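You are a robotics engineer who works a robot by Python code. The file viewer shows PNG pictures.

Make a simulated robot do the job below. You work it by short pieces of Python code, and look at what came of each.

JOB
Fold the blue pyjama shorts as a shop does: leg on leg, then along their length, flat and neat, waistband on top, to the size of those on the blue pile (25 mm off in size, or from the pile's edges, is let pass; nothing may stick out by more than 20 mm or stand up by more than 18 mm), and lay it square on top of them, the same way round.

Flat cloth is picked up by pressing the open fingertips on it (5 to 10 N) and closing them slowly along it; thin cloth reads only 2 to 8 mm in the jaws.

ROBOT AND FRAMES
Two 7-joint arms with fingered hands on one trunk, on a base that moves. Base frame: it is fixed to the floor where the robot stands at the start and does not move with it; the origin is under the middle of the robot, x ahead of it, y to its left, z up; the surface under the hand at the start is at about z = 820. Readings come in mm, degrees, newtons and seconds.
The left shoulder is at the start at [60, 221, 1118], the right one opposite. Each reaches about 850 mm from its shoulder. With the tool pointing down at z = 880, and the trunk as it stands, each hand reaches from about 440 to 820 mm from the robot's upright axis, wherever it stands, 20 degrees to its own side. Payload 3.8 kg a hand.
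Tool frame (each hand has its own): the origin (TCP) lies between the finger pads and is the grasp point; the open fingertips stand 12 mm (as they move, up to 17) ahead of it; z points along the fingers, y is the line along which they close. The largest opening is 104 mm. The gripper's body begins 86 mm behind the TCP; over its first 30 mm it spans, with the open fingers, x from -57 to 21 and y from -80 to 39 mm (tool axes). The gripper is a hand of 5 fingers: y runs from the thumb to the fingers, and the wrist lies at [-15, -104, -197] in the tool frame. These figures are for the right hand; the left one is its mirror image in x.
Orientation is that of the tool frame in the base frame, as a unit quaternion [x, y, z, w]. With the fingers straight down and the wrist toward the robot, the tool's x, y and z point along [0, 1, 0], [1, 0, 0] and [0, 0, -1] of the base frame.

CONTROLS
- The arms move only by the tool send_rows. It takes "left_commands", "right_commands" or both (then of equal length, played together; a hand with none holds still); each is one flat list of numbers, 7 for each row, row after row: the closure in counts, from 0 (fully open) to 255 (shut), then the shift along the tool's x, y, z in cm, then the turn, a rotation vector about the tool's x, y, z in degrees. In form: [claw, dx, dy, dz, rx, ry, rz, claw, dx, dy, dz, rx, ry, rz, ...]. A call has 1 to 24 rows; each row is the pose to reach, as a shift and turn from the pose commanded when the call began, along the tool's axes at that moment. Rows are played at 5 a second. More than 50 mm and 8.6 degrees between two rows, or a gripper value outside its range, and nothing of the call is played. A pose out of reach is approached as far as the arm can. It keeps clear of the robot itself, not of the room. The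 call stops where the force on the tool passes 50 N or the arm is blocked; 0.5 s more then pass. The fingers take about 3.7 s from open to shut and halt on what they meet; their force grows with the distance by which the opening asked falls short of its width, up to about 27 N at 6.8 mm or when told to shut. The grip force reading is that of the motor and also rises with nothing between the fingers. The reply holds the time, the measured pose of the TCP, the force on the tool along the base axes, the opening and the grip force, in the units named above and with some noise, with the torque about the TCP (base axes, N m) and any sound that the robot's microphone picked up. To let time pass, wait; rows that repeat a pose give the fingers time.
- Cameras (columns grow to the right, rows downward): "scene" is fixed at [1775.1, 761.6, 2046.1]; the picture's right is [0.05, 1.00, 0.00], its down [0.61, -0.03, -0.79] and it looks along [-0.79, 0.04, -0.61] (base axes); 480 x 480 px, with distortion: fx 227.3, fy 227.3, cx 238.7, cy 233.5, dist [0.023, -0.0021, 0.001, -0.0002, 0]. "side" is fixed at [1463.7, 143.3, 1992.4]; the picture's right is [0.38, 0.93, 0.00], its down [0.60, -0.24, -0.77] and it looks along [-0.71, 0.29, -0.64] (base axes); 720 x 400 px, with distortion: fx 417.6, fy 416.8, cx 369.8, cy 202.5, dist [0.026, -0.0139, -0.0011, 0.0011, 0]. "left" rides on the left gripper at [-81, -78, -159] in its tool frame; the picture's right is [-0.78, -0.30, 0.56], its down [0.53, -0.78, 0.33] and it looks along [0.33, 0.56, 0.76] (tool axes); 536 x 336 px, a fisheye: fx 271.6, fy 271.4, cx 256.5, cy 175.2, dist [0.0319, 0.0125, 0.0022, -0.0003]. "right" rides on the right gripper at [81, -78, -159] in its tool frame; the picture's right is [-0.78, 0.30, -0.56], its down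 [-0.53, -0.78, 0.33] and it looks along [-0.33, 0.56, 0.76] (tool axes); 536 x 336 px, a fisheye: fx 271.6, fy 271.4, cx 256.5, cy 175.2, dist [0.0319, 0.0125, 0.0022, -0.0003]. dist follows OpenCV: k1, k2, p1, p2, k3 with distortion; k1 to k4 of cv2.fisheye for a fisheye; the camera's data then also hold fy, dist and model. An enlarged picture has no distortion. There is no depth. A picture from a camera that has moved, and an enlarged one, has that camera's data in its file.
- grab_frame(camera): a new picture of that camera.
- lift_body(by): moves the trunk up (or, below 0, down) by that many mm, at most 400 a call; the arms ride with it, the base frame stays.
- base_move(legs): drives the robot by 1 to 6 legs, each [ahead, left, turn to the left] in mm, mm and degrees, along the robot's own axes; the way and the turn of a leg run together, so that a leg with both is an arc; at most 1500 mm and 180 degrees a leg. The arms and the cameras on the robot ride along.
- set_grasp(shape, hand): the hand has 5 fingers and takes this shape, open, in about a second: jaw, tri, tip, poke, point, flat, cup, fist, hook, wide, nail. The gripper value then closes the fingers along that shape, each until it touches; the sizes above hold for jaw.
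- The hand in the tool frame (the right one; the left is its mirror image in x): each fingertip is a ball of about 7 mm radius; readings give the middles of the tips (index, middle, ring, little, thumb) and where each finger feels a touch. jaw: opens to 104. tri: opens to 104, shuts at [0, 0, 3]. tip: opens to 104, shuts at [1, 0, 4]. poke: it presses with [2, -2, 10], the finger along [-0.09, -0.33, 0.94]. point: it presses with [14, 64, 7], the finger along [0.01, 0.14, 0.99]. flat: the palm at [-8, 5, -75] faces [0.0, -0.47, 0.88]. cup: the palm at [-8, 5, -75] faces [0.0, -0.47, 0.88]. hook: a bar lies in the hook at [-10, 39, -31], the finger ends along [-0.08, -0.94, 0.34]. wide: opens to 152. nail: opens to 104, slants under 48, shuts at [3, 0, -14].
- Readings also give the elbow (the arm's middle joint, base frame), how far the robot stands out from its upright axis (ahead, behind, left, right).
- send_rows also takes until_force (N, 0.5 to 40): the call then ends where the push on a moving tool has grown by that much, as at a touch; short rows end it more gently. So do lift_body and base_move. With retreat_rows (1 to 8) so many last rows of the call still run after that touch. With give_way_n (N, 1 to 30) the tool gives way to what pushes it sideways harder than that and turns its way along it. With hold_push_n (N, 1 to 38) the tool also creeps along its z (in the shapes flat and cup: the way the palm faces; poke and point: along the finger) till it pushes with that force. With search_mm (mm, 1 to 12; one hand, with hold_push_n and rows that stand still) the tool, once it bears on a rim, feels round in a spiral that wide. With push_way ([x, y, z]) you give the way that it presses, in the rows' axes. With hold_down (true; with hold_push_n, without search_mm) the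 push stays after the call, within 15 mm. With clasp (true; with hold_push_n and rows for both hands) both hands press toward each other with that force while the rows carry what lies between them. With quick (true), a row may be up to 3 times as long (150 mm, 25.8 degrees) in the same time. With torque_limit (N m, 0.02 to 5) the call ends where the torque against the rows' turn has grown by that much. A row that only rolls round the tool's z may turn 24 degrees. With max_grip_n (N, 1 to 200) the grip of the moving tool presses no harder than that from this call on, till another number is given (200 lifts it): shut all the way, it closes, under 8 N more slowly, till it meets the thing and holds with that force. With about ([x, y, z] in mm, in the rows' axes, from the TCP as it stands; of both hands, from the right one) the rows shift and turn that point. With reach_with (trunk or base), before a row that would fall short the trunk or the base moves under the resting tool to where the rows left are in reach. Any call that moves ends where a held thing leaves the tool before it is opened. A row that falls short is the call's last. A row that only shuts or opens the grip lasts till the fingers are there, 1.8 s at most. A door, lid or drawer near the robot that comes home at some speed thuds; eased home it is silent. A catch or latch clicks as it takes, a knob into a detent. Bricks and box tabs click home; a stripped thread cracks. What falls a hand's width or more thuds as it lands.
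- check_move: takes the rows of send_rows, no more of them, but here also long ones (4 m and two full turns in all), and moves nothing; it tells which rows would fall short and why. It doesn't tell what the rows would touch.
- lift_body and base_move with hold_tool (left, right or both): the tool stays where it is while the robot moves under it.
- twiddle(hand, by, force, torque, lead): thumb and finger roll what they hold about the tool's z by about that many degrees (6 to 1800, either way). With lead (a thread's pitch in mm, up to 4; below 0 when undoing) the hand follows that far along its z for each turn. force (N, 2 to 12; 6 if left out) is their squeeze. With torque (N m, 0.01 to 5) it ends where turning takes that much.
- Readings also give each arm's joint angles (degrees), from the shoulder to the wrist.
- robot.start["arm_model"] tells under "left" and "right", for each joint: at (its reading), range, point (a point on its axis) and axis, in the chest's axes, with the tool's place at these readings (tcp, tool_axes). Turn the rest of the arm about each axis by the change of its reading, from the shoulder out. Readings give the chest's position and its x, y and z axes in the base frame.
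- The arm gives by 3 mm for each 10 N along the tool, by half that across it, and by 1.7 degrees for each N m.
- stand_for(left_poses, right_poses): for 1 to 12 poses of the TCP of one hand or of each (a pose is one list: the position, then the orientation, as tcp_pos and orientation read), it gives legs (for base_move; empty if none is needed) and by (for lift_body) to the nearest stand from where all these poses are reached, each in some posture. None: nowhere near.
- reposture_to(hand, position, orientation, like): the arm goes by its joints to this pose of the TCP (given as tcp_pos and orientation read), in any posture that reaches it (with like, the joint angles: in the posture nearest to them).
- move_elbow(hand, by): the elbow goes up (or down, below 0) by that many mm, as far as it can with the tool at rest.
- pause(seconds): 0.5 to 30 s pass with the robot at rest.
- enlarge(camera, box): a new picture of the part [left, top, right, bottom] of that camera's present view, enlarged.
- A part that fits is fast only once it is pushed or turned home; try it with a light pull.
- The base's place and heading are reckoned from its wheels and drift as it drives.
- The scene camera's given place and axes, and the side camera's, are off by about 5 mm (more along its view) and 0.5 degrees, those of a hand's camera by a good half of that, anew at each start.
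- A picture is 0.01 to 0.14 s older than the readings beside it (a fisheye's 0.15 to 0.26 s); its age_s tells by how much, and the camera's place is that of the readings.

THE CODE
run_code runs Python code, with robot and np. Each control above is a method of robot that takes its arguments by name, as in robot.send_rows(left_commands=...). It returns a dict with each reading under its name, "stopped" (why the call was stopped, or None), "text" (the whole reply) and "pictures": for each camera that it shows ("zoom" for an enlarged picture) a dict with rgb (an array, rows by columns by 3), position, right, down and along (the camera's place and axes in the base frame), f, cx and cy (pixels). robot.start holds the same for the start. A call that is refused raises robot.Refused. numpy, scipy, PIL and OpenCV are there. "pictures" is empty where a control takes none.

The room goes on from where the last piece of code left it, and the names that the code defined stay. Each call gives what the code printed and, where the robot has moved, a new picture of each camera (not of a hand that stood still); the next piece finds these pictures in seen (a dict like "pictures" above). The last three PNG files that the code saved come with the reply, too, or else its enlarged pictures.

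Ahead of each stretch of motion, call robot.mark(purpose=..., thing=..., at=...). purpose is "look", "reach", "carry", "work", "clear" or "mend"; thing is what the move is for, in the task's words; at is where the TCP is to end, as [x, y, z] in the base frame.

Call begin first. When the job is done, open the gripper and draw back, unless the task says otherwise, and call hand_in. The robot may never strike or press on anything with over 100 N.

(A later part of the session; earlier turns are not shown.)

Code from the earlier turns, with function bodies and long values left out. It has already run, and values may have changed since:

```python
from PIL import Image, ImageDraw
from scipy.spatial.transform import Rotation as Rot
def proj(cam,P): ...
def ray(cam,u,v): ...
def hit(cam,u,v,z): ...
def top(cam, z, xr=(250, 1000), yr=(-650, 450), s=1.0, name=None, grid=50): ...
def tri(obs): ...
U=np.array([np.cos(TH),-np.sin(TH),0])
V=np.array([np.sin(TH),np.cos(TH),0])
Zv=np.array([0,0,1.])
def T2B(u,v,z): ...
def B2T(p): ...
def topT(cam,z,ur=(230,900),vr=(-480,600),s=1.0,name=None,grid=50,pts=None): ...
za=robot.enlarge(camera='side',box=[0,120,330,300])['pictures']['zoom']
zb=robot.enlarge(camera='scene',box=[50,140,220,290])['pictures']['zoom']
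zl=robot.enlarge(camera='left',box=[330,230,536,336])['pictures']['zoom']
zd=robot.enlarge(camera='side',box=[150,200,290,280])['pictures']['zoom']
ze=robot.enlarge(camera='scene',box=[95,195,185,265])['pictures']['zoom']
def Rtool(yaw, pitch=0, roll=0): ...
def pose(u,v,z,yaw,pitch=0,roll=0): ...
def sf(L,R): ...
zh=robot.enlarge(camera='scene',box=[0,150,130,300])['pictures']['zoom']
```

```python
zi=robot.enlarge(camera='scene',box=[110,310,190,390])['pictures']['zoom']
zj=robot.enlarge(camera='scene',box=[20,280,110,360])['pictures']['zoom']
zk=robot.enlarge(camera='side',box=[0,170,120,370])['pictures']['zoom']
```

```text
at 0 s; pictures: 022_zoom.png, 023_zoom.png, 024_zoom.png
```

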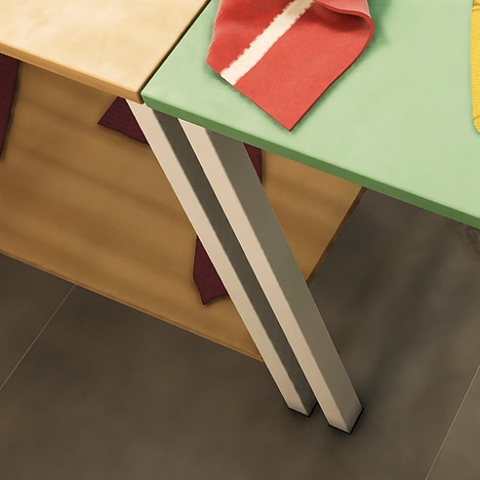

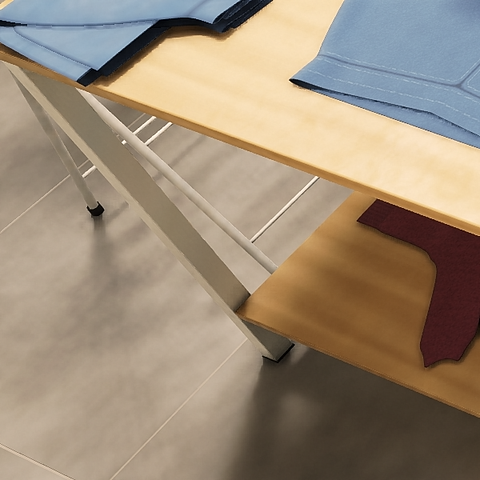

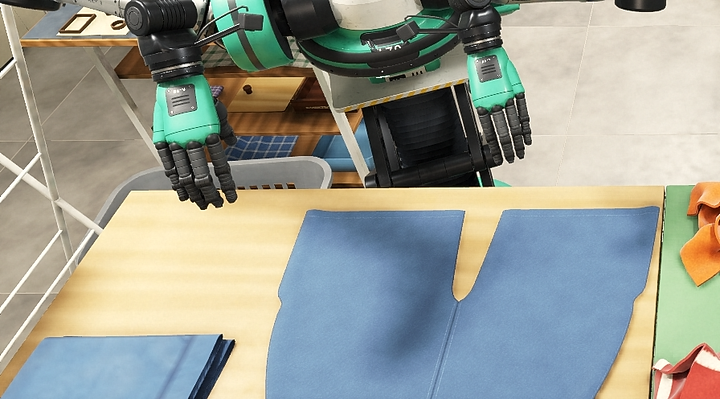

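```python
print('leg foot',B2T(hit(zi,307,414,0)),B2T(hit(zj,277,361,0)))
for z in (100,150,200,250): print(z,'shelf',np.round(B2T(hit(zj,236,315,z))),np.round(B2T(hit(zj,352,193,z))),np.round(B2T(hit(zi,262,360,z))),np.round(B2T(hit(zi,365,188,z))))
print('rack foot',B2T(hit(zj,96,212,0)))
for z in (700,900,1100,1300,1500): print(z,'rack top',np.round(B2T(hit(zh,121,61,z))),np.round(B2T(hit(zk,5,10,z))), np.round(B2T(hit(zh,141,121,z))))
from scipy.optimize import least_squares
AM=robot.start['arm_model']
def fk(side,q,full=False):
    m=AM[side]; R=np.eye(3); t=np.zeros(3); pts=[]
    for i in range(7):
        p=np.array(m['point'][i]); pts.append(R@p+t)
        a=np.array(m['axis'][i]); a=a/np.linalg.norm(a)
        Ri=Rot.from_rotvec(a*np.radians(q[i]-m['at'][i])).as_matrix()
        t=t+R@(p-Ri@p); R=R@Ri
    P=R@np.array(m['tcp'])+t; Rt=R@np.array(m['tool_axes']).T
    return (P,Rt,pts) if full else (P,Rt)
CP=np.array(robot.start['chest position']); CR=np.array(robot.start['chest axes']).T
print(CP,CR, CP+CR@fk('left',AM['left']['at'])[0], CP+CR.T@fk('left',AM['left']['at'])[0])
```

```text
leg foot [859.41385588 529.53908954   0.        ] [ 853.99115663 -401.31244975    0.        ]
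100 shelf [ 842. -445.  100.] [ 604. -452.  100.] [849. 478. 100.] [605. 481. 100.]
150 shelf [ 856. -399.  150.] [ 623. -405.  150.] [862. 500. 150.] [624. 503. 150.]
200 shelf [ 870. -352.  200.] [ 643. -359.  200.] [875. 523. 200.] [644. 526. 200.]
250 shelf [ 883. -306.  250.] [ 663. -312.  250.] [889. 546. 250.] [664. 548. 250.]
rack foot [ 747.1497716  -960.09113212    0.        ]
700 rack top [ -809. -2711.   700.] [ -463. -1215.   700.] [ -379. -1999.   700.]
900 rack top [ -485. -2107.   900.] [-188. -923.  900.] [ -119. -1500.   900.]
1100 rack top [ -161. -1502.  1100.] [  86. -632. 1100.] [  141. -1001.  1100.]
1300 rack top [ 163. -897. 1300.] [ 360. -340. 1300.] [ 402. -502. 1300.]
1500 rack top [ 487. -292. 1500.] [ 634.  -48. 1500.] [ 662.   -3. 1500.]
[ 2.0400e+01 -1.0000e-01  1.1245e+03] [[ 0.9847  0.      0.1742]
 [ 0.      1.      0.    ]
 [-0.1742  0.      0.9847]] [ 438.91805  141.4     1044.26671] [ 441.04329  141.4     1192.71995]
at 0 s; pictures: none, as the robot has not moved
```

```python
last=robot.start
def cur(side,r=None):
    r=r or last
    return np.array(r[side+'_tcp_pos'],float),Rot.from_quat(r[side+'_orientation']).as_matrix()
def rows_for(side,wps,ref=None):
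    # wps: list of (claw, pos_base, R_base)
    p0,R0=ref if ref is not None else cur(side); out=[]
    for c,p,R in wps:
        d=R0.T@(np.asarray(p)-p0)/10; rv=np.degrees(Rot.from_matrix(R0.T@R).as_rotvec())
        out+=[float(c)]+list(map(float,d))+list(map(float,rv))
    return out
Rd=Rtool(21.5)
for x in (780,810,840,880,920):
    r=robot.check_move(right_commands=rows_for('right',[(0,[x,-221,835],Rd)]))
    print(x,r['text'])
```

```text
780 right hand would fall short: row 1 (row 1: joint 1, 2 at its end (1 is at the shoulder); short by 87.0 mm and 0.0 degrees; another posture of the arm reaches the last pose; with reach_with the robot looks for a place from which the rows are in reach)
right fingertips at the last pose, as now bent (base frame): [[838.0, -214.0, 833.0], [839.0, -231.0, 832.0], [839.0, -248.0, 836.0], [837.0, -264.0, 855.0], [721.0, -221.0, 834.0]]
810 right hand would fall short: row 1 (row 1: joint 1, 2 at its end (1 is at the shoulder); short by 118.0 mm and 0.0 degrees; the last pose is in reach with the trunk moved by -100.0 mm; with reach_with the robot looks for a place from which the rows are in reach)
right fingertips at the last pose, as now bent (base frame): [[868.0, -214.0, 833.0], [869.0, -231.0, 832.0], [869.0, -248.0, 836.0], [867.0, -263.0, 855.0], [751.0, -221.0, 834.0]]
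840 right hand would fall short: row 1 (row 1: joint 1, 2 at its end (1 is at the shoulder); short by 150.0 mm and 0.0 degrees; the last pose is in reach with the trunk moved by -150.0 mm; with reach_with the robot looks for a place from which the rows are in reach)
right fingertips at the last pose, as now bent (base frame): [[898.0, -214.0, 833.0], [899.0, -231.0, 832.0], [899.0, -248.0, 836.0], [897.0, -263.0, 855.0], [781.0, -221.0, 834.0]]
880 right hand would fall short: row 1 (row 1: joint 1, 2 at its end (1 is at the shoulder); short by 190.0 mm and 0.0 degrees; no clear posture reaches the last pose from here; it does with the base 100.0 mm ahead and 0.0 to the left and the trunk moved by -150.0; with reach_with the robot looks for a place from which the rows are in reach)
right fingertips at the last pose, as now bent (base frame): [[938.0, -214.0, 833.0], [939.0, -231.0, 832.0], [939.0, -248.0, 836.0], [937.0, -263.0, 855.0], [821.0, -220.0, 834.0]]
920 right hand would fall short: row 1 (row 1: joint 1, 2 at its end (1 is at the shoulder); short by 232.0 mm and 0.0 degrees; no clear posture reaches the last pose from here; it does with the base 200.0 mm ahead and 0.0 to the left; with reach_with the robot looks for a place from which the rows are in reach)
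right fingertips at the last pose, as now bent (base frame): [[978.0, -214.0, 833.0], [979.0, -231.0, 832.0], [979.0, -248.0, 836.0], [977.0, -263.0, 855.0], [861.0, -220.0, 834.0]]
at 0 s; pictures: scene, side
```

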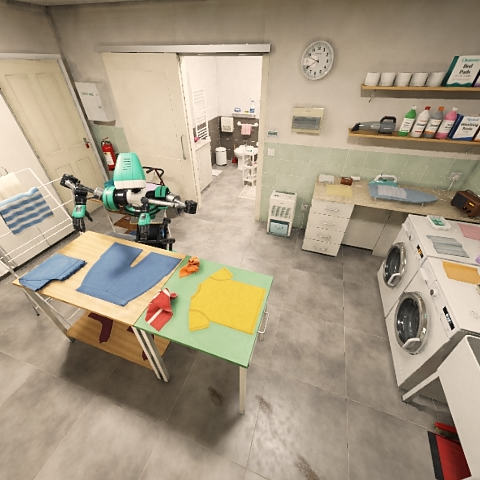

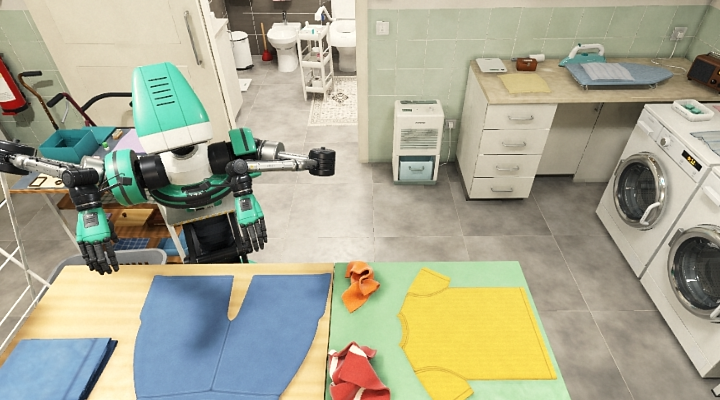

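```python
import re,time
def probe(x,z):
    t=robot.check_move(left_commands=rows_for('left',[(0,[x,221,z],Rd)]))['text'].split('\n')[0]
    if 'fall short' not in t: return 0
    if 'another posture' in t: return 0
    m=re.search(r'in reach with the trunk moved by (-?[\d.]+)',t)
    return float(m.group(1)) if m else None
t0=time.time()
for z in (835,):
    print(z,[(x,probe(x,z)) for x in range(780,890,10)])
print(time.time()-t0)
def line2(c1,p1,q1,c2,p2,q2):
    n1=np.cross(ray(c1,*p1),ray(c1,*q1)); n2=np.cross(ray(c2,*p2),ray(c2,*q2))
    out=[]
    for p in (p1,q1):
        d=ray(c1,*p); t=((c2['position']-c1['position'])@n2)/(d@n2); out.append(np.round(B2T(c1['position']+t*d)))
    return out
print('rear upright',line2(zh,(121,61),(250,218),zk,(8,10),(70,258)))
```

```text
835 [(780, 0), (790, -150.0), (800, -150.0), (810, -100.0), (820, -100.0), (830, -100.0), (840, -150.0), (850, None), (860, None), (870, None), (880, None)]
1.9472575187683105
rear upright [array([ 640.,   -7., 1594.]), array([ 268., -535.,  946.])]
at 0 s; pictures: scene, side
```

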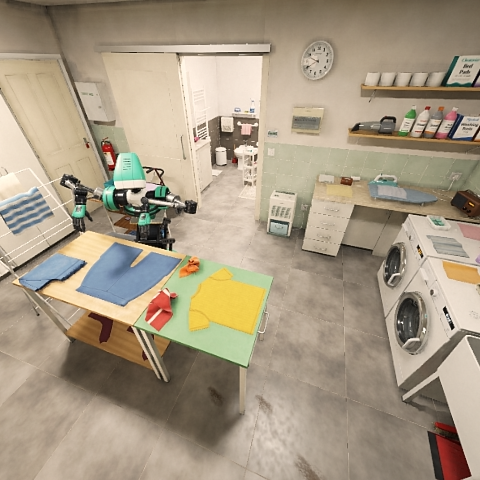

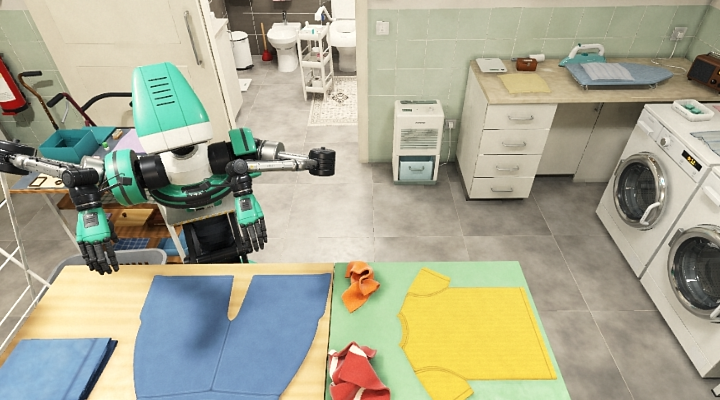

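```python
def chestT(bu,bv,hd,cx=20.4,cz=1124.5,pitch=10.0):
    # chest pose in base frame for robot at table coords (bu,bv), heading hd rel. to u
    a=np.radians(hd-21.5); Rz=Rot.from_euler('z',a).as_matrix()
    return T2B(bu,bv,0)+Rz@np.array([cx,0,cz]), Rz@Rot.from_euler('y',pitch,degrees=True).as_matrix()
def _rot(a,th):
    K=np.array([[0,-a[2],a[1]],[a[2],0,-a[0]],[-a[1],a[0],0]]); return np.eye(3)+np.sin(th)*K+(1-np.cos(th))*K@K
for s in AM:
    AM[s]['P']=np.array(AM[s]['point']); A=np.array(AM[s]['axis']); AM[s]['A']=A/np.linalg.norm(A,axis=1)[:,None]
def fkJ(side,q):
    m=AM[side]; R=np.eye(3); t=np.zeros(3); pts=[];ax=[]
    for i in range(7):
        p=m['P'][i]; pts.append(R@p+t); ax.append(R@m['A'][i])
        Ri=_rot(m['A'][i],np.radians(q[i]-m['at'][i])); t=t+R@(p-Ri@p); R=R@Ri
    P=R@np.array(m['tcp'])+t; Rt=R@np.array(m['tool_axes']).T
    pts=np.array(pts);ax=np.array(ax)
    J=np.vstack([np.cross(ax,P-pts).T,200*ax.T])
    return P,Rt,pts,J
def ik(side,p,R,ch,q0,iters=60,center=True):
    cp,cr=ch; pl=cr.T@(p-cp); Rl=cr.T@R
    rg=np.array(AM[side]['range']); q=np.array(q0,float); mid=rg.mean(1); hw=(rg[:,1]-rg[:,0])/2
    for it in range(iters):
        P,Rt,pts,J=fkJ(side,q)
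        e=np.r_[pl-P,200*Rot.from_matrix(Rl@Rt.T).as_rotvec()]
        Jp=J.T@np.linalg.inv(J@J.T+100*np.eye(6))
        dq=Jp@e
        if center and it<iters-12:
            g=-((q-mid)/hw)**7*0.3; g[3]=0
            N=np.eye(7)-np.linalg.pinv(J)@J; dq+=N@g
        mx=np.abs(dq).max()
        if mx>.3: dq*=.3/mx
        q=np.clip(q+np.degrees(dq),rg[:,0]+2,rg[:,1]-2)
    P,Rt,pts,J=fkJ(side,q)
    err=np.linalg.norm(np.r_[pl-P,200*Rot.from_matrix(Rl@Rt.T).as_rotvec()])
    return q,err,np.array([B2T(cp+cr@x) for x in pts])
def show(side,wps,ch,q0):
    q=q0
    for w in wps:
        q,e,pts=ik(side,T2B(*w[:3]),Rtool(*w[3:]),ch,q)
        print(side[0],w,'err %.0f'%e,np.round(q).astype(int).tolist(),'elb',np.round(pts[3]).astype(int).tolist(),'wr',np.round(pts[5]).astype(int).tolist())
    return q
qN=[90,45,-60,90,70,-70,60]
ch=chestT(0,230,-15,60,1025,20)
show('left',[(750,55,835,-60),(750,200,960,-75,15),(750,345,840,-90,30)],ch,qN)
show('right',[(365,-30,835,70),(365,220,1000,70,-10),(365,460,840,70,-20)],ch,qN)
print(fk('right',AM['left']['at'])[0],fk('right',[99.6,56.9,64.5,131.7,-71.1,-97.7,-69.2])[0])
```

```text
l (750, 55, 835, -60) err 0 [107, 0, -64, 23, 81, -63, -28] elb [427, 319, 1008] wr [711, 153, 1032]
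l (750, 200, 960, -75, 15) err 0 [104, 29, -50, 49, 97, -77, -44] elb [441, 467, 1005] wr [725, 351, 1123]
l (750, 345, 840, -90, 30) err 3 [99, 29, -33, 11, 104, -96, -94] elb [439, 473, 987] wr [761, 534, 959]
r (365, -30, 835, 70) err 0 [77, 72, -50, 127, 108, -71, -36] elb [65, -297, 967] wr [343, -133, 1032]
r (365, 220, 1000, 70, -10) err 0 [125, 19, -69, 109, 108, -82, 11] elb [281, -148, 1095] wr [356, 150, 1212]
r (365, 460, 840, 70, -20) err 92 [121, -21, -89, 70, 96, -73, 16] elb [319, 52, 1064] wr [426, 364, 1075]
[ 426.04814874 -141.45853344   -6.22740864] [-144.64741071 -548.32046175 -102.39337429]
at 0 s; pictures: none, as the robot has not moved
```

```python
print('fold1 start'); ch=chestT(0,90,-15,62,1025,20)
show('left',[(735,47,835,-70),(735,90,930,-75)],ch,qN); show('right',[(370,-55,835,80),(370,60,1000,80)],ch,qN)
print('fold1 end'); ch=chestT(0,400,-15,62,1025,20)
show('left',[(735,300,930,-85,10),(735,375,840,-95,25),(735,375,840,-95,0)],ch,qN); show('right',[(370,370,1000,80),(370,480,840,80,-20),(370,480,840,80,0)],ch,qN)
print('fold2'); ch=chestT(0,340,0,62,1025,20)
show('left',[(770,395,835,-30),(540,395,1020,-30),(310,395,850,-30),(310,395,850,-60)],ch,qN); show('right',[(770,255,835,30),(540,255,1020,30),(310,255,850,30),(310,255,850,60)],ch,qN)
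print('place'); ch=chestT(-20,-100,-28,62,1025,20)
show('left',[(810,-140,1080,-60),(810,-345,870,-60),(810,-345,870,-60,20),(810,-345,870,-50,30),(810,-345,870,-80,0,30)],ch,qN); show('right',[(625,-140,1080,-45),(625,-345,870,-45),(625,-345,870,-60,20)],ch,qN)
```

```text
fold1 start
l (735, 47, 835, -70) err 0 [98, 29, -61, 56, 88, -72, -34] elb [440, 324, 971] wr [713, 150, 1032]
l (735, 90, 930, -75) err 0 [110, 31, -64, 50, 97, -82, -41] elb [441, 332, 1024] wr [722, 195, 1127]
r (370, -55, 835, 80) err 0 [87, 52, -62, 128, 99, -72, -24] elb [165, -406, 946] wr [367, -160, 1032]
r (370, 60, 1000, 80) err 0 [114, 26, -62, 113, 109, -79, -3] elb [273, -323, 1046] wr [367, -45, 1197]
fold1 end
l (735, 300, 930, -85, 10) err 0 [108, 15, -53, 33, 96, -80, -54] elb [446, 564, 1022] wr [738, 438, 1106]
l (735, 375, 840, -95, 25) err 0 [94, 22, -38, 30, 104, -86, -80] elb [441, 605, 957] wr [765, 551, 975]
l (735, 375, 840, -95, 0) err 0 [105, 17, -58, 28, 96, -87, -71] elb [446, 574, 1001] wr [759, 478, 1037]
r (370, 370, 1000, 80) err 0 [114, 26, -61, 113, 109, -79, -3] elb [273, -12, 1045] wr [367, 265, 1197]
r (370, 480, 840, 80, -20) err 0 [116, -2, -87, 99, 95, -75, 6] elb [328, 122, 1046] wr [379, 447, 1061]
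r (370, 480, 840, 80, 0) err 0 [105, 12, -82, 113, 85, -62, 6] elb [311, 53, 990] wr [367, 375, 1037]
fold2
l (770, 395, 835, -30) err 0 [103, 12, -68, 44, 71, -62, -1] elb [390, 595, 988] wr [687, 460, 1032]
l (540, 395, 1020, -30) err 0 [126, 41, -74, 105, 87, -82, 37] elb [326, 732, 1085] wr [457, 460, 1217]
l (310, 395, 850, -30) err 176 [114, 67, -81, 142, 68, -79, 72] elb [240, 818, 1027] wr [347, 510, 1071]
l (310, 395, 850, -60) err 132 [106, 73, -75, 142, 82, -62, 29] elb [212, 832, 1011] wr [354, 539, 1058]
r (770, 255, 835, 30) err 0 [102, 16, -67, 47, 72, -63, -3] elb [386, 64, 985] wr [687, 190, 1032]
r (540, 255, 1020, 30) err 0 [125, 46, -72, 107, 88, -83, 33] elb [313, -71, 1078] wr [457, 190, 1217]
r (310, 255, 850, 30) err 266 [110, 100, -73, 142, 79, -67, 52] elb [79, -174, 1020] wr [331, 27, 1087]
r (310, 255, 850, 60) err 152 [104, 86, -72, 142, 90, -59, 18] elb [148, -171, 1015] wr [352, 83, 1062]
place
l (810, -140, 1080, -60) err 35 [129, 27, -57, 21, 77, -89, -36] elb [446, 29, 1115] wr [732, -37, 1264]
l (810, -345, 870, -60) err 48 [108, 11, -62, 21, 78, -63, -27] elb [443, -62, 1016] wr [723, -233, 1048]
l (810, -345, 870, -60, 20) err 0 [102, 15, -50, 25, 83, -49, -38] elb [451, -39, 992] wr [740, -194, 1020]
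l (810, -345, 870, -50, 30) err 0 [92, 28, -55, 54, 67, -34, -7] elb [456, 26, 943] wr [700, -191, 989]
l (810, -345, 870, -80, 0, 30) err 0 [107, 10, -63, 25, 70, -53, -51] elb [442, -66, 1012] wr [707, -257, 1048]
r (625, -140, 1080, -45) err 168 [142, -21, -80, 25, 72, -99, 73] elb [219, -328, 1155] wr [498, -236, 1305]
r (625, -345, 870, -45) err 0 [117, -6, -91, 53, 61, -84, 77] elb [244, -423, 1048] wr [541, -282, 1067]
r (625, -345, 870, -60, 20) err 0 [115, -13, -97, 53, 43, -95, 97] elb [253, -388, 1034] wr [529, -209, 1020]
at 0 s; pictures: none, as the robot has not moved
```

```python
def upd(r,quiet=False):
    global last
    last=r
    if not quiet: status()
    return r
def yawT(R): return np.degrees(np.arctan2(R[:,1]@V,R[:,1]@U))
def baseT(r=None):
    x,y,h=(r or last)['robot x, y, heading']; p=B2T([x,y,0]); return np.array([p[0],p[1],h+21.5])
def status():
    r=last
    print('t',r['clock'],'stopped',r['stopped'],'base',np.round(baseT(),1),'chest',r['chest position'],'pitch %.1f'%np.degrees(np.arcsin(-r['chest axes'][0][2])))
    for s in ('left','right'):
        p,R=cur(s); print(' ',s,np.round(B2T(p),1),'yaw %.1f'%yawT(R),'zT',np.round(B2T(R[:,2]),2),'w',r[s+'_width'],'g',r[s+'_grasp_force'],'F',r[s+'_ft_force'],'q',np.round(r[s+'_joint angles']).astype(int).tolist(),'elb',np.round(B2T(r[s+'_elbow'])).tolist())
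robot.mark(purpose='reach',thing='blue pyjama shorts',at=list(map(float,T2B(735,47,860))))
r=upd(robot.lift_body(by=-100)); print(r['text'])
```

```text
t 1.8 stopped None base [ 1.1  0.7 21.2] chest [64.1, 0.0, 1012.4] pitch 19.0
  left [355.6 292.5 945.5] yaw 21.7 zT [-0.   -0.01 -1.  ] w 103.7 g 0.0 F [-0.5, 0.1, -0.3] q [92, 49, -40, 138, 69, -115, 69] elb [128.0, 510.0, 958.0]
  right [ 500.6  -34.8 1033.9] yaw 21.5 zT [-0.01 -0.   -1.  ] w 103.7 g 0.0 F [0.1, 0.0, -0.2] q [21, 122, 36, 125, 110, -73, 51] elb [281.0, -383.0, 1171.0]
clock: 1.8
left_tcp_pos: [438.1, 141.8, 945.5]
left_orientation: [0.706, 0.708, -0.003, 0.001]
left_ft_force: [-0.5, 0.1, -0.3]
left_moment: [-0.01, -0.08, -0.01]
left_width: 103.7
left_grasp_force: 0.0
left_shape: jaw
left_fingertips: [[-6.0, 57.1, 2.9], [11.1, 59.2, 3.4], [27.6, 59.9, -0.6], [43.0, 57.3, -19.5], [0.5, -59.5, 1.8]]
left_joint angles: [91.5, 48.9, -40.4, 137.8, 69.0, -115.2, 69.4]
left_elbow: [306.0, 428.0, 958.1]
right_tcp_pos: [453.0, -215.8, 1033.9]
right_orientation: [0.707, 0.707, -0.002, -0.003]
right_ft_force: [0.1, 0.0, -0.2]
right_moment: [0.01, 0.01, 0.01]
right_width: 103.7
right_grasp_force: 0.0
right_shape: jaw
right_fingertips: [[6.1, 58.0, 3.3], [-10.9, 58.2, 3.9], [-28.3, 59.0, 0.2], [-43.3, 57.9, -19.4], [-0.1, -59.6, 2.1]]
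right_joint angles: [21.1, 122.3, 35.6, 125.1, 110.2, -72.6, 50.9]
right_elbow: [120.9, -459.1, 1171.1]
trunk travel left (down, up): [-98.0, 358.0]
robot x, y, heading: [1.3, 0.2, -0.3]
stands out: [530.0, 330.0, 500.0, 540.0]
chest position: [64.1, 0.0, 1012.4]
chest axes: [[0.9454, 0.0, -0.3259], [0.0, 1.0, -0.0001], [0.3259, 0.0001, 0.9454]]
at 2 s; pictures: scene, right, left, side
```

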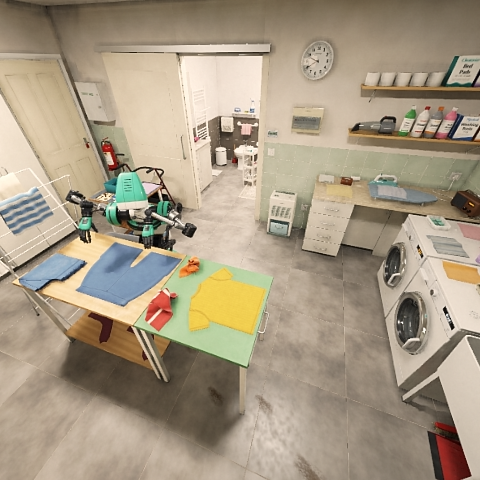

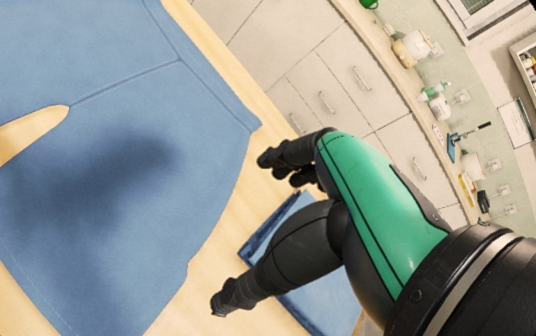

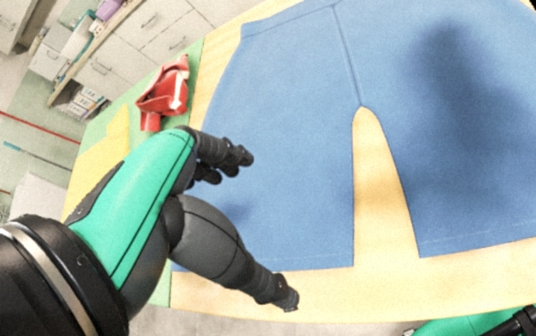

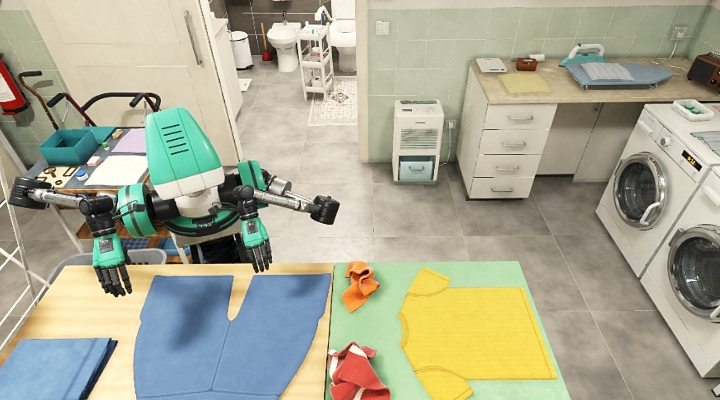

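```python
P1={k:dict(v) for k,v in seen.items()}
topT(seen['right'],824,ur=(280,850),vr=(-200,580),s=1.4,name='a.png')
topT(seen['left'],824,ur=(250,850),vr=(-200,580),s=1.4,name='b.png')
CH=(64.1,1012.4,19.0)
def virt(u,v,z,yaw,pitch=0,roll=0,base=None):
    # pose as it would be relative to the present base, had the base been at `base`
    b0=baseT(); p=T2B(u,v,z); R=Rtool(yaw,pitch,roll)
    Rz=Rot.from_euler('z',b0[2]-base[2],degrees=True).as_matrix()
    return Rz@(p-T2B(base[0],base[1],0))+T2B(b0[0],b0[1],0), Rz@R
B1=(0,90,-15)
ch=chestT(*B1,*CH)
ql=show('left',[(735,47,880,-70),(735,47,830,-70)],ch,last['left_joint angles']); qr=show('right',[(370,-55,900,80),(370,-55,830,80)],ch,qN)
print(robot.check_move(left_commands=rows_for('left',[(0,*virt(735,47,900,-70,base=B1)),(0,*virt(735,47,830,-70,base=B1))]))['text'])
print(robot.check_move(right_commands=rows_for('right',[(0,*virt(370,-55,900,80,base=B1)),(0,*virt(370,-55,830,80,base=B1))]))['text'])
```

```text
l (735, 47, 880, -70) err 0 [101, 27, -57, 55, 86, -78, -32] elb [446, 316, 980] wr [713, 150, 1077]
l (735, 47, 830, -70) err 0 [97, 29, -60, 57, 87, -72, -33] elb [442, 325, 959] wr [713, 150, 1027]
r (370, -55, 900, 80) err 0 [96, 50, -58, 125, 109, -78, -20] elb [185, -404, 969] wr [367, -160, 1097]
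r (370, -55, 830, 80) err 0 [89, 53, -64, 128, 101, -71, -24] elb [167, -409, 946] wr [367, -160, 1027]
every row is in reach
left fingertips at the last pose, as now bent (base frame): [[752.0, 94.0, 824.0], [766.0, 103.0, 823.0], [781.0, 112.0, 827.0], [792.0, 123.0, 846.0], [690.0, 194.0, 826.0]]
every row is in reach
right fingertips at the last pose, as now bent (base frame): [[386.0, 11.0, 825.0], [403.0, 14.0, 824.0], [420.0, 15.0, 828.0], [435.0, 14.0, 847.0], [402.0, -105.0, 826.0]]
at 2 s; pictures: scene, side, a.png, b.png
```

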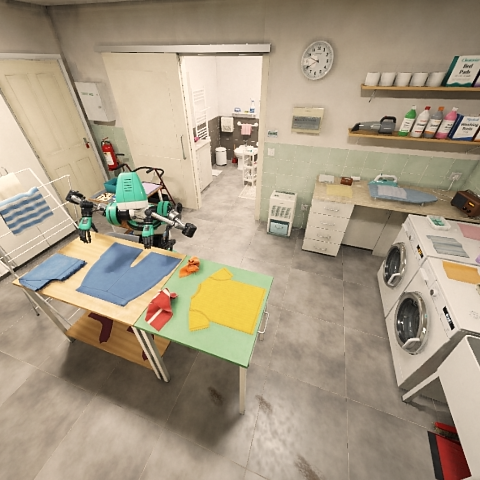

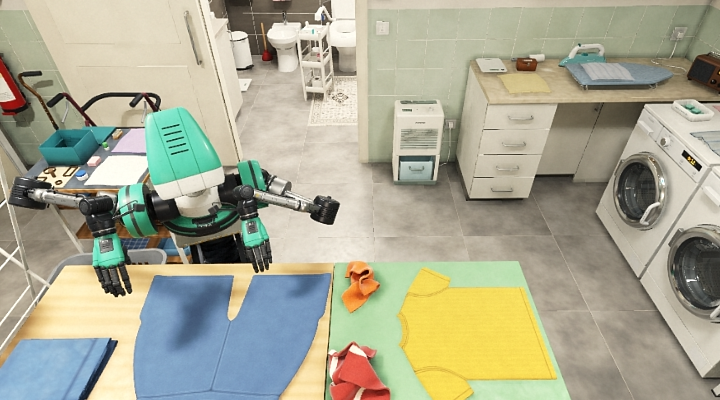

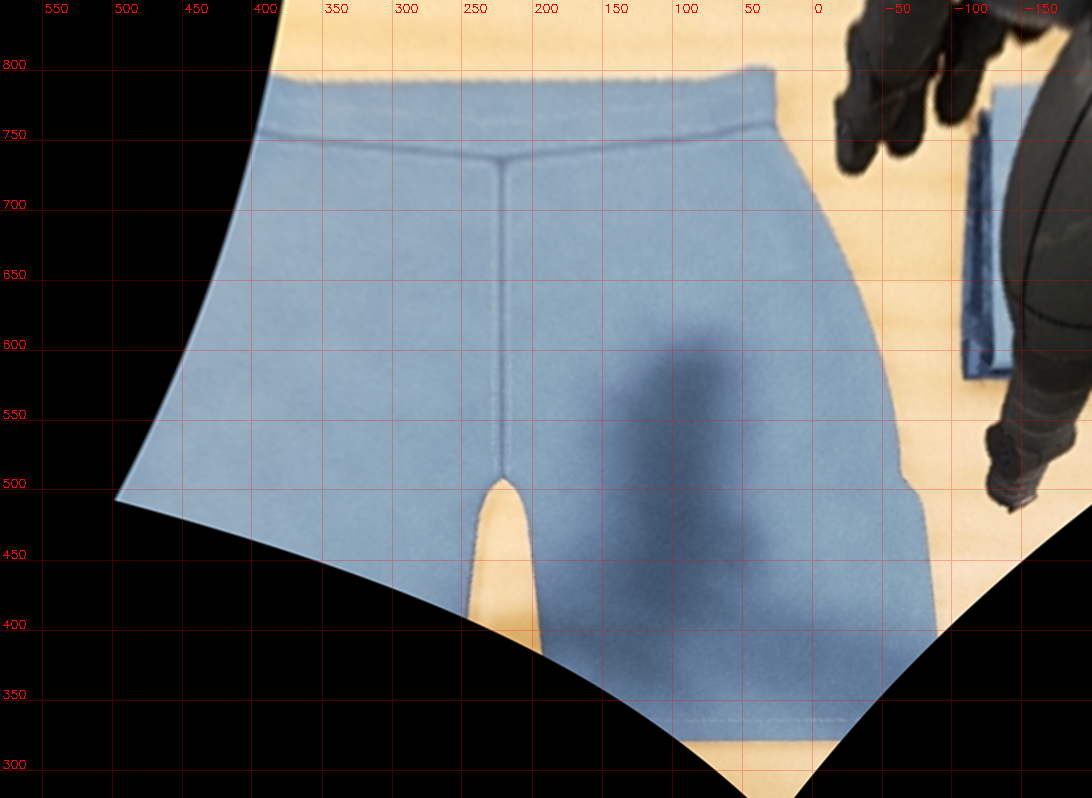

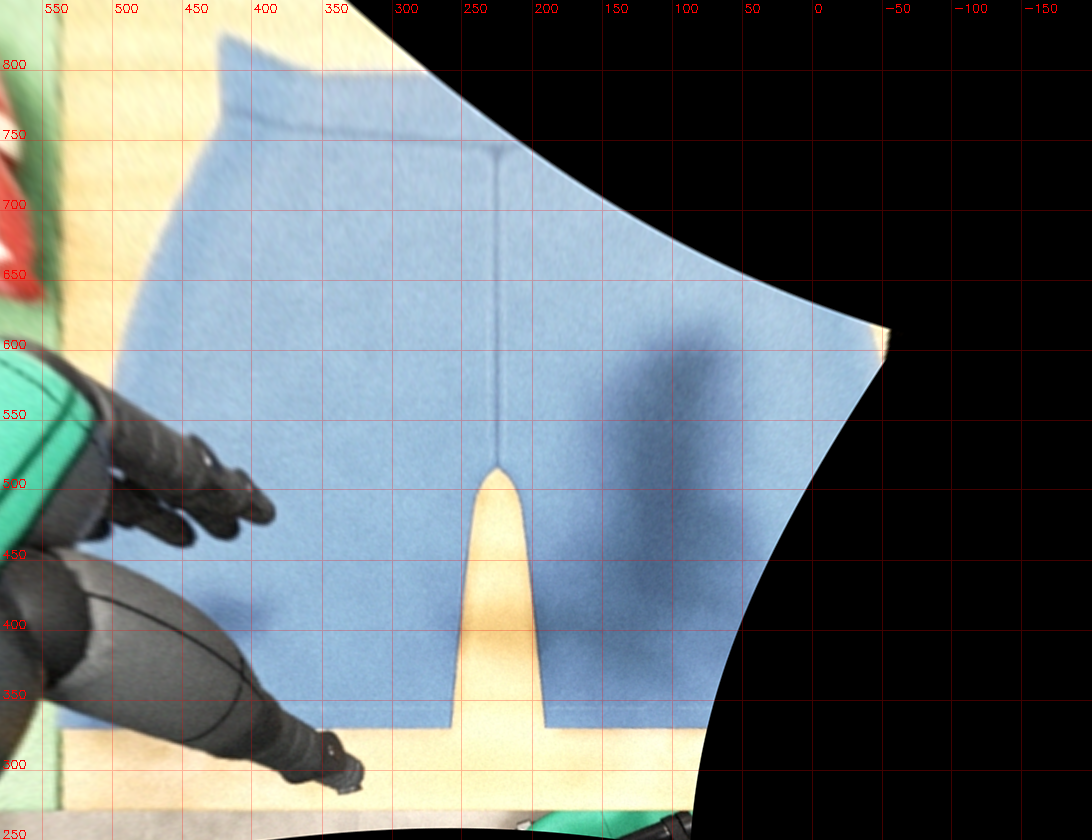

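```python
from scipy.spatial.transform import Slerp
from scipy.interpolate import PchipInterpolator
def leg_to(bu,bv,hd):
    b=baseT(); a=np.radians(b[2]); d=np.array([bu-b[0],bv-b[1]])
    d=np.array([[np.cos(a),np.sin(a)],[-np.sin(a),np.cos(a)]])@d
    th=np.radians(hd-b[2])
    if abs(th)>1e-3:
        Vm=np.array([[np.sin(th),-(1-np.cos(th))],[1-np.cos(th),np.sin(th)]])/th; d=np.linalg.solve(Vm,d)
    return [float(d[0]),float(d[1]),float(np.degrees(th))]
def W(c,u,v,z,yaw,pitch=0,roll=0): return (c,T2B(u,v,z),Rtool(yaw,pitch,roll))
CL={'left':0,'right':0}
def sample(side,wps,n,ease=True):
    p0,R0=cur(side); K=[(CL[side],p0,R0)]+list(wps)
    seg=[max(np.linalg.norm(b[1]-a[1])/45,np.degrees(Rot.from_matrix(a[2].T@b[2]).magnitude())/8,1e-3) for a,b in zip(K,K[1:])]
    s=np.r_[0,np.cumsum(seg)]; s/=s[-1]
    t=np.arange(1,n+1)/n
    if ease: t=0.7*t+0.3*(1-np.cos(np.pi*t))/2
    t=np.clip(t,0,1)
    Pp=PchipInterpolator(s,np.array([k[1] for k in K]))(t) if len(K)>2 else np.array([K[0][1]+(K[1][1]-K[0][1])*x for x in t])
    Rr=Slerp(s,Rot.from_matrix(np.array([k[2] for k in K])))(t).as_matrix()
    C=np.interp(t,s,[k[0] for k in K])
    return [(round(c),p,R) for c,p,R in zip(C,Pp,Rr)]
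def okstep(side,L,mm):
    p,R=cur(side)
    for c,q,Q in L:
        if np.linalg.norm(q-p)>mm or np.degrees(Rot.from_matrix(R.T@Q).magnitude())>8.2: return False
        p,R=q,Q
    return True
def plan(left=None,right=None,mm=48,n=None):
    sides={k:v for k,v in (('left',left),('right',right)) if v}
    for m in ([n] if n else range(1,25)):
        L={s:sample(s,w,m) for s,w in sides.items()}
        if all(okstep(s,L[s],mm) for s in L): return L
    raise ValueError('too long')
def kwrows(L): return {s+'_commands':rows_for(s,L[s]) for s in L}
def chk(L):
    t=robot.check_move(**kwrows(L))['text']; t='\n'.join(l for l in t.split('\n') if 'fingertips' not in l); print(len(list(L.values())[0]),'rows:',t); return 'fall short' not in t
def run(L,quiet=False,**kw):
    r=robot.send_rows(**kwrows(L),**kw)
    for s in L: CL[s]=L[s][-1][0]
    return upd(r,quiet)
def mark(purpose,thing,u,v,z): robot.mark(purpose=purpose,thing=thing,at=list(map(float,T2B(u,v,z))))
mark('reach','blue pyjama shorts',735,47,870)
lg=leg_to(*B1); print(lg)
upd(robot.base_move(legs=[lg]))
L=plan(left=[W(125,735,50,875,-70)])
if chk(L):
    run(L)
```

```text
[3.7588931758874393, 90.77041564984557, -36.20000000000001]
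t 4.0 stopped None base [  1.1  87.5 -13.2] chest [85.1, 46.5, 1012.1] pitch 19.1
  left [458.5 126.9 943.9] yaw -13.0 zT [-0.01 -0.   -1.  ] w 103.7 g 0.1 F [0.3, -0.3, 0.0] q [91, 49, -40, 138, 69, -115, 69] elb [394.0, 437.0, 958.0]
  right [ 391.9 -224.7 1031.6] yaw -13.2 zT [-0.01  0.   -1.  ] w 103.7 g 0.0 F [0.1, -0.1, -0.2] q [21, 122, 36, 125, 110, -72, 51] elb [12.0, -384.0, 1171.0]
9 rows: every row is in reach
t 6.2 stopped None base [  1.1  87.6 -13.2] chest [85.0, 46.0, 1011.2] pitch 19.2
  left [734.8  49.3 875.2] yaw -70.3 zT [-0.  0. -1.] w 55.5 g 2.0 F [0.0, 0.2, -0.1] q [99, 22, -50, 52, 80, -81, -34] elb [441.0, 304.0, 968.0]
  right [ 392.  -225.  1031.4] yaw -13.2 zT [-0.01  0.   -1.  ] w 103.7 g 0.0 F [0.0, 0.0, -0.1] q [21, 122, 36, 125, 110, -73, 51] elb [12.0, -385.0, 1170.0]
at 6 s; pictures: scene, right, left, side
```

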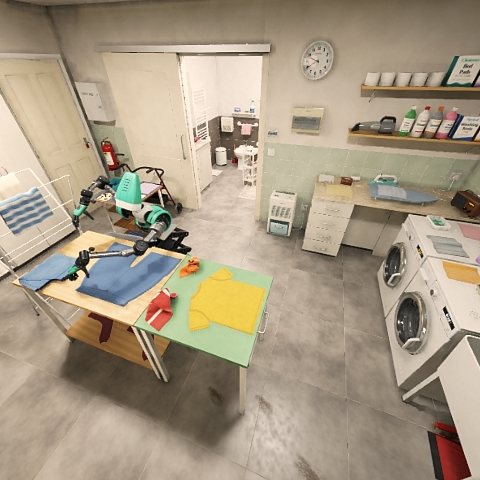

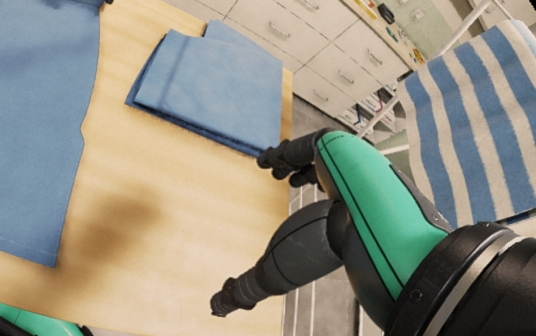

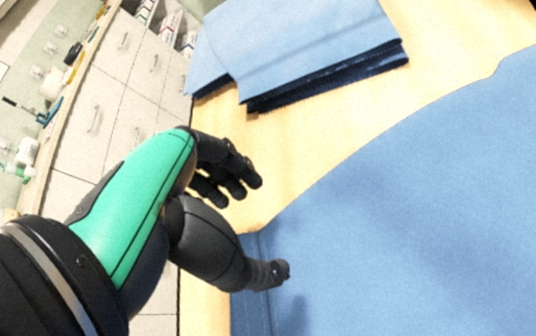

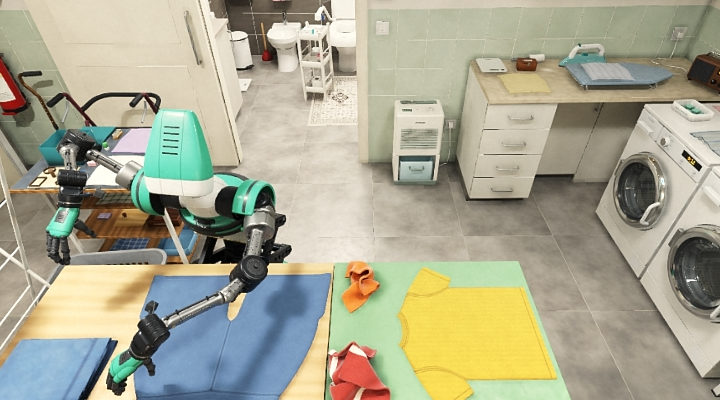

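```python
P2={k:dict(v) for k,v in seen.items()}
zr_p=robot.enlarge(camera='right',box=[110,5,300,170])['pictures']['zoom']
zl_p=robot.enlarge(camera='left',box=[170,0,430,130])['pictures']['zoom']
a=topT(P2['right'],848,ur=(520,920),vr=(-460,-60),s=1.6); b=topT(P2['left'],848,ur=(520,920),vr=(-460,-60),s=1.6)
Image.fromarray(np.hstack([a,b])).save('a.png')
topT(P2['left'],824,ur=(500,900),vr=(-200,200),s=2,name='b.png')
topT(P2['right'],824,ur=(230,900),vr=(-480,100),s=1.4,name='c.png')
print(last['left_fingertips'])
```

```text
[[-6.1, 34.0, 3.6], [10.5, 33.7, 3.2], [26.3, 34.7, -0.4], [42.7, 37.1, -11.3], [0.0, -35.8, 3.1]]
at 6 s; pictures: a.png, b.png, c.png
```

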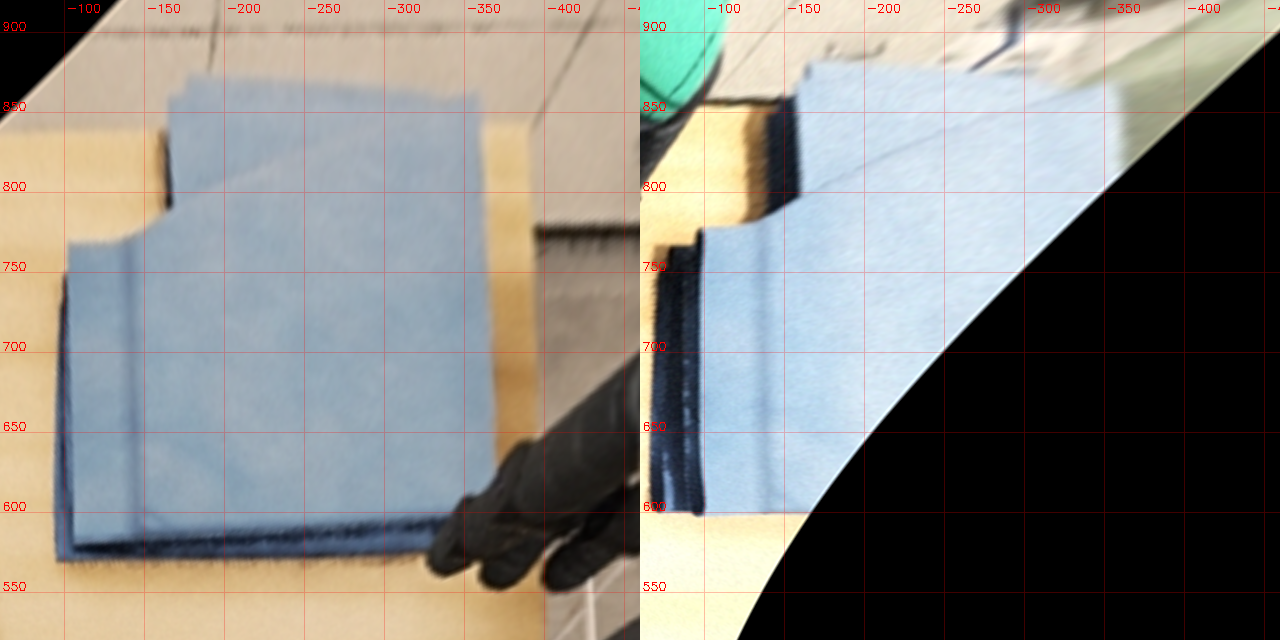

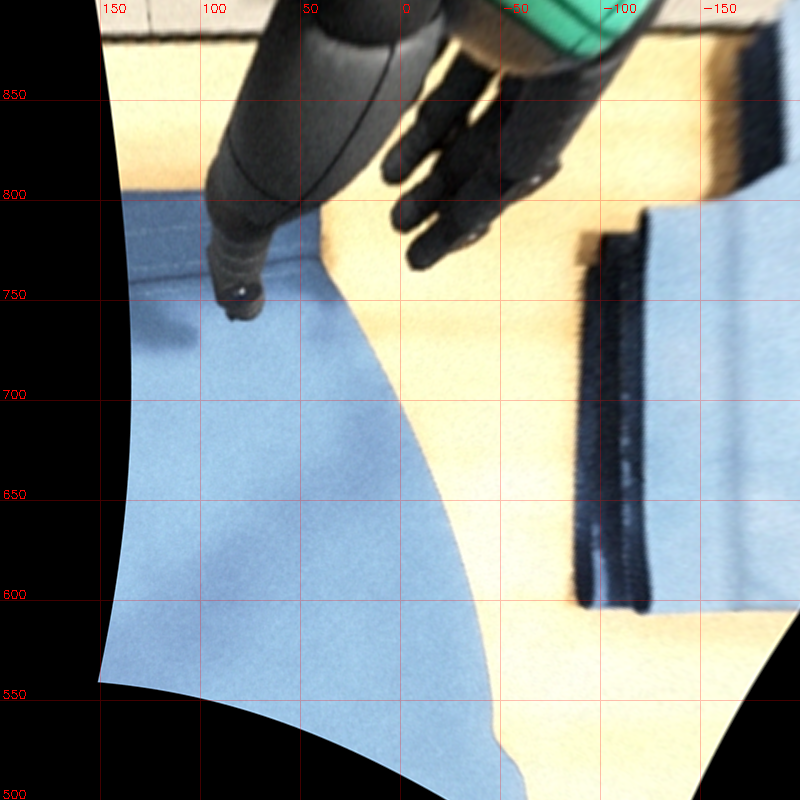

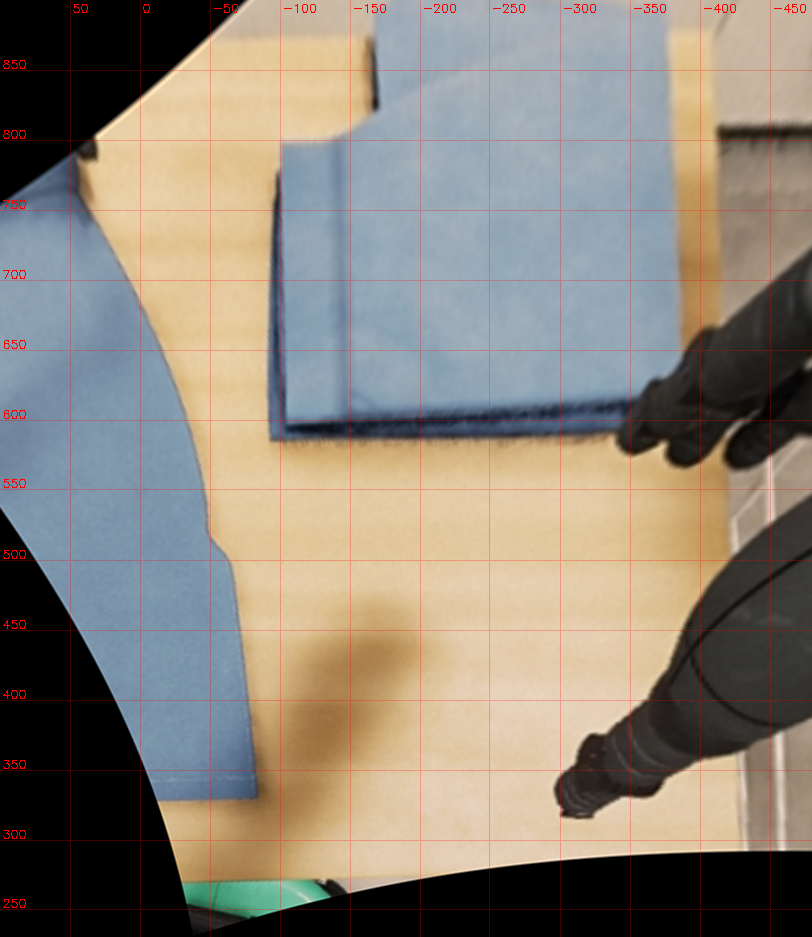

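```python
mark('reach','blue pyjama shorts',372,-36,885)
b=baseT(); ch=chestT(*b,*CH)
qr=show('right',[(372,-36,885,88)],ch,qN)
ps=pose(372,-36,885,88)
r=upd(robot.reposture_to(hand='right',position=ps[:3],orientation=ps[3:],like=[float(x) for x in qr]))
```

```text
r (372, -36, 885, 88) err 0 [95, 48, -60, 124, 109, -78, -26] elb [210, -394, 962] wr [383, -141, 1082]
t 9.2 stopped None base [  1.1  87.6 -13.2] chest [84.9, 46.6, 1012.3] pitch 19.1
  left [734.9  49.3 875. ] yaw -70.2 zT [ 0.  0. -1.] w 52.5 g 0.1 F [0.2, -0.1, -0.2] q [99, 22, -50, 52, 79, -81, -34] elb [440.0, 304.0, 969.0]
  right [372.  -36.2 884.5] yaw 88.1 zT [-0. -0. -1.] w 103.7 g 0.0 F [0.0, -0.1, -0.2] q [93, 47, -58, 124, 108, -80, -25] elb [210.0, -389.0, 953.0]
at 9 s; pictures: scene, right, left, side
```

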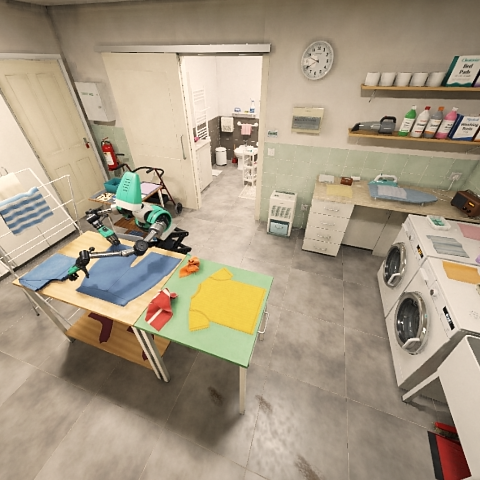

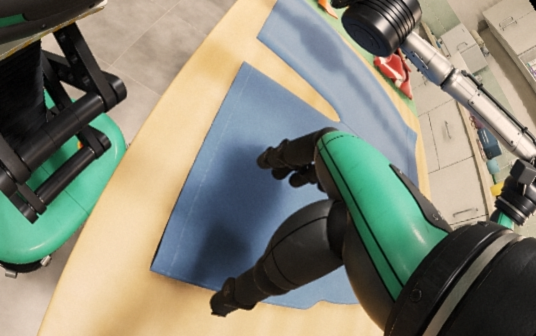

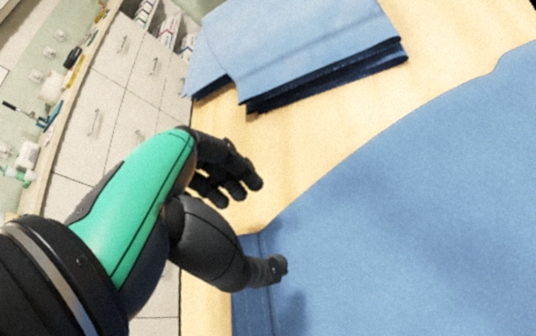

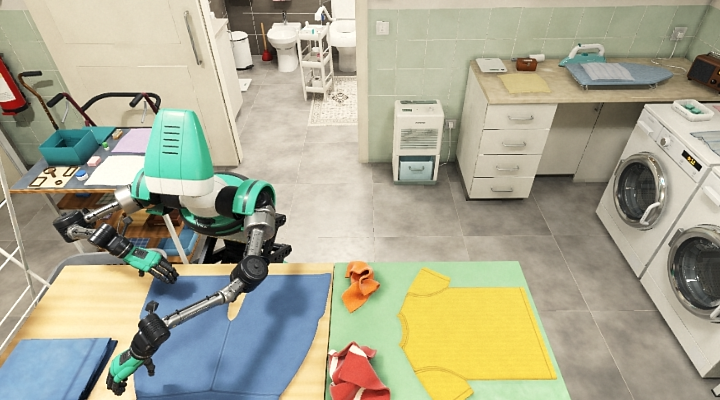

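```python
P3={k:dict(v) for k,v in seen.items()}
topT(P3['right'],824,ur=(200,600),vr=(-250,350),s=2,name='a.png')
print(B2T(hit(P3['right'],152,270,825)),B2T(hit(P3['right'],245,62,823)))
print(B2T(tri([(P3['right'],152,270),(P2['right'],55,267)])[0]),tri([(P3['right'],152,270),(P2['right'],55,267)])[1])
print(last['left_fingertips'])
for nm,(u,v) in dict(wheel=(12,277),wheel2=(50,262),a=(20,262),b=(75,222),c=(115,165),d=(126,140),e=(100,113)).items():
    print(nm,[np.round(B2T(hit(P3['right'],u,v,z))[:2]).tolist() for z in (80,150,220,300)])
```

```text
[332.32484886 -86.82914449 825.        ] [321.83255866 191.94361707 823.        ]
[331.10762183 -86.68005979 831.6       ] [0.9 0.9]
[[-6.1, 33.1, 3.9], [10.9, 33.2, 4.4], [26.3, 34.7, -0.4], [42.7, 37.1, -11.3], [-0.1, -33.6, 2.6]]
wheel [[71.0, -240.0], [87.0, -230.0], [103.0, -221.0], [121.0, -211.0]]
wheel2 [[158.0, -137.0], [168.0, -135.0], [177.0, -133.0], [188.0, -131.0]]
a [[72.0, -186.0], [88.0, -180.0], [104.0, -175.0], [122.0, -169.0]]
b [[169.0, 18.0], [177.0, 9.0], [186.0, -0.0], [196.0, -11.0]]
c [[186.0, 269.0], [193.0, 242.0], [201.0, 214.0], [209.0, 182.0]]
d [[167.0, 380.0], [176.0, 345.0], [185.0, 309.0], [195.0, 268.0]]
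e [[19.0, 418.0], [38.0, 380.0], [58.0, 341.0], [81.0, 298.0]]
at 9 s; pictures: a.png
```

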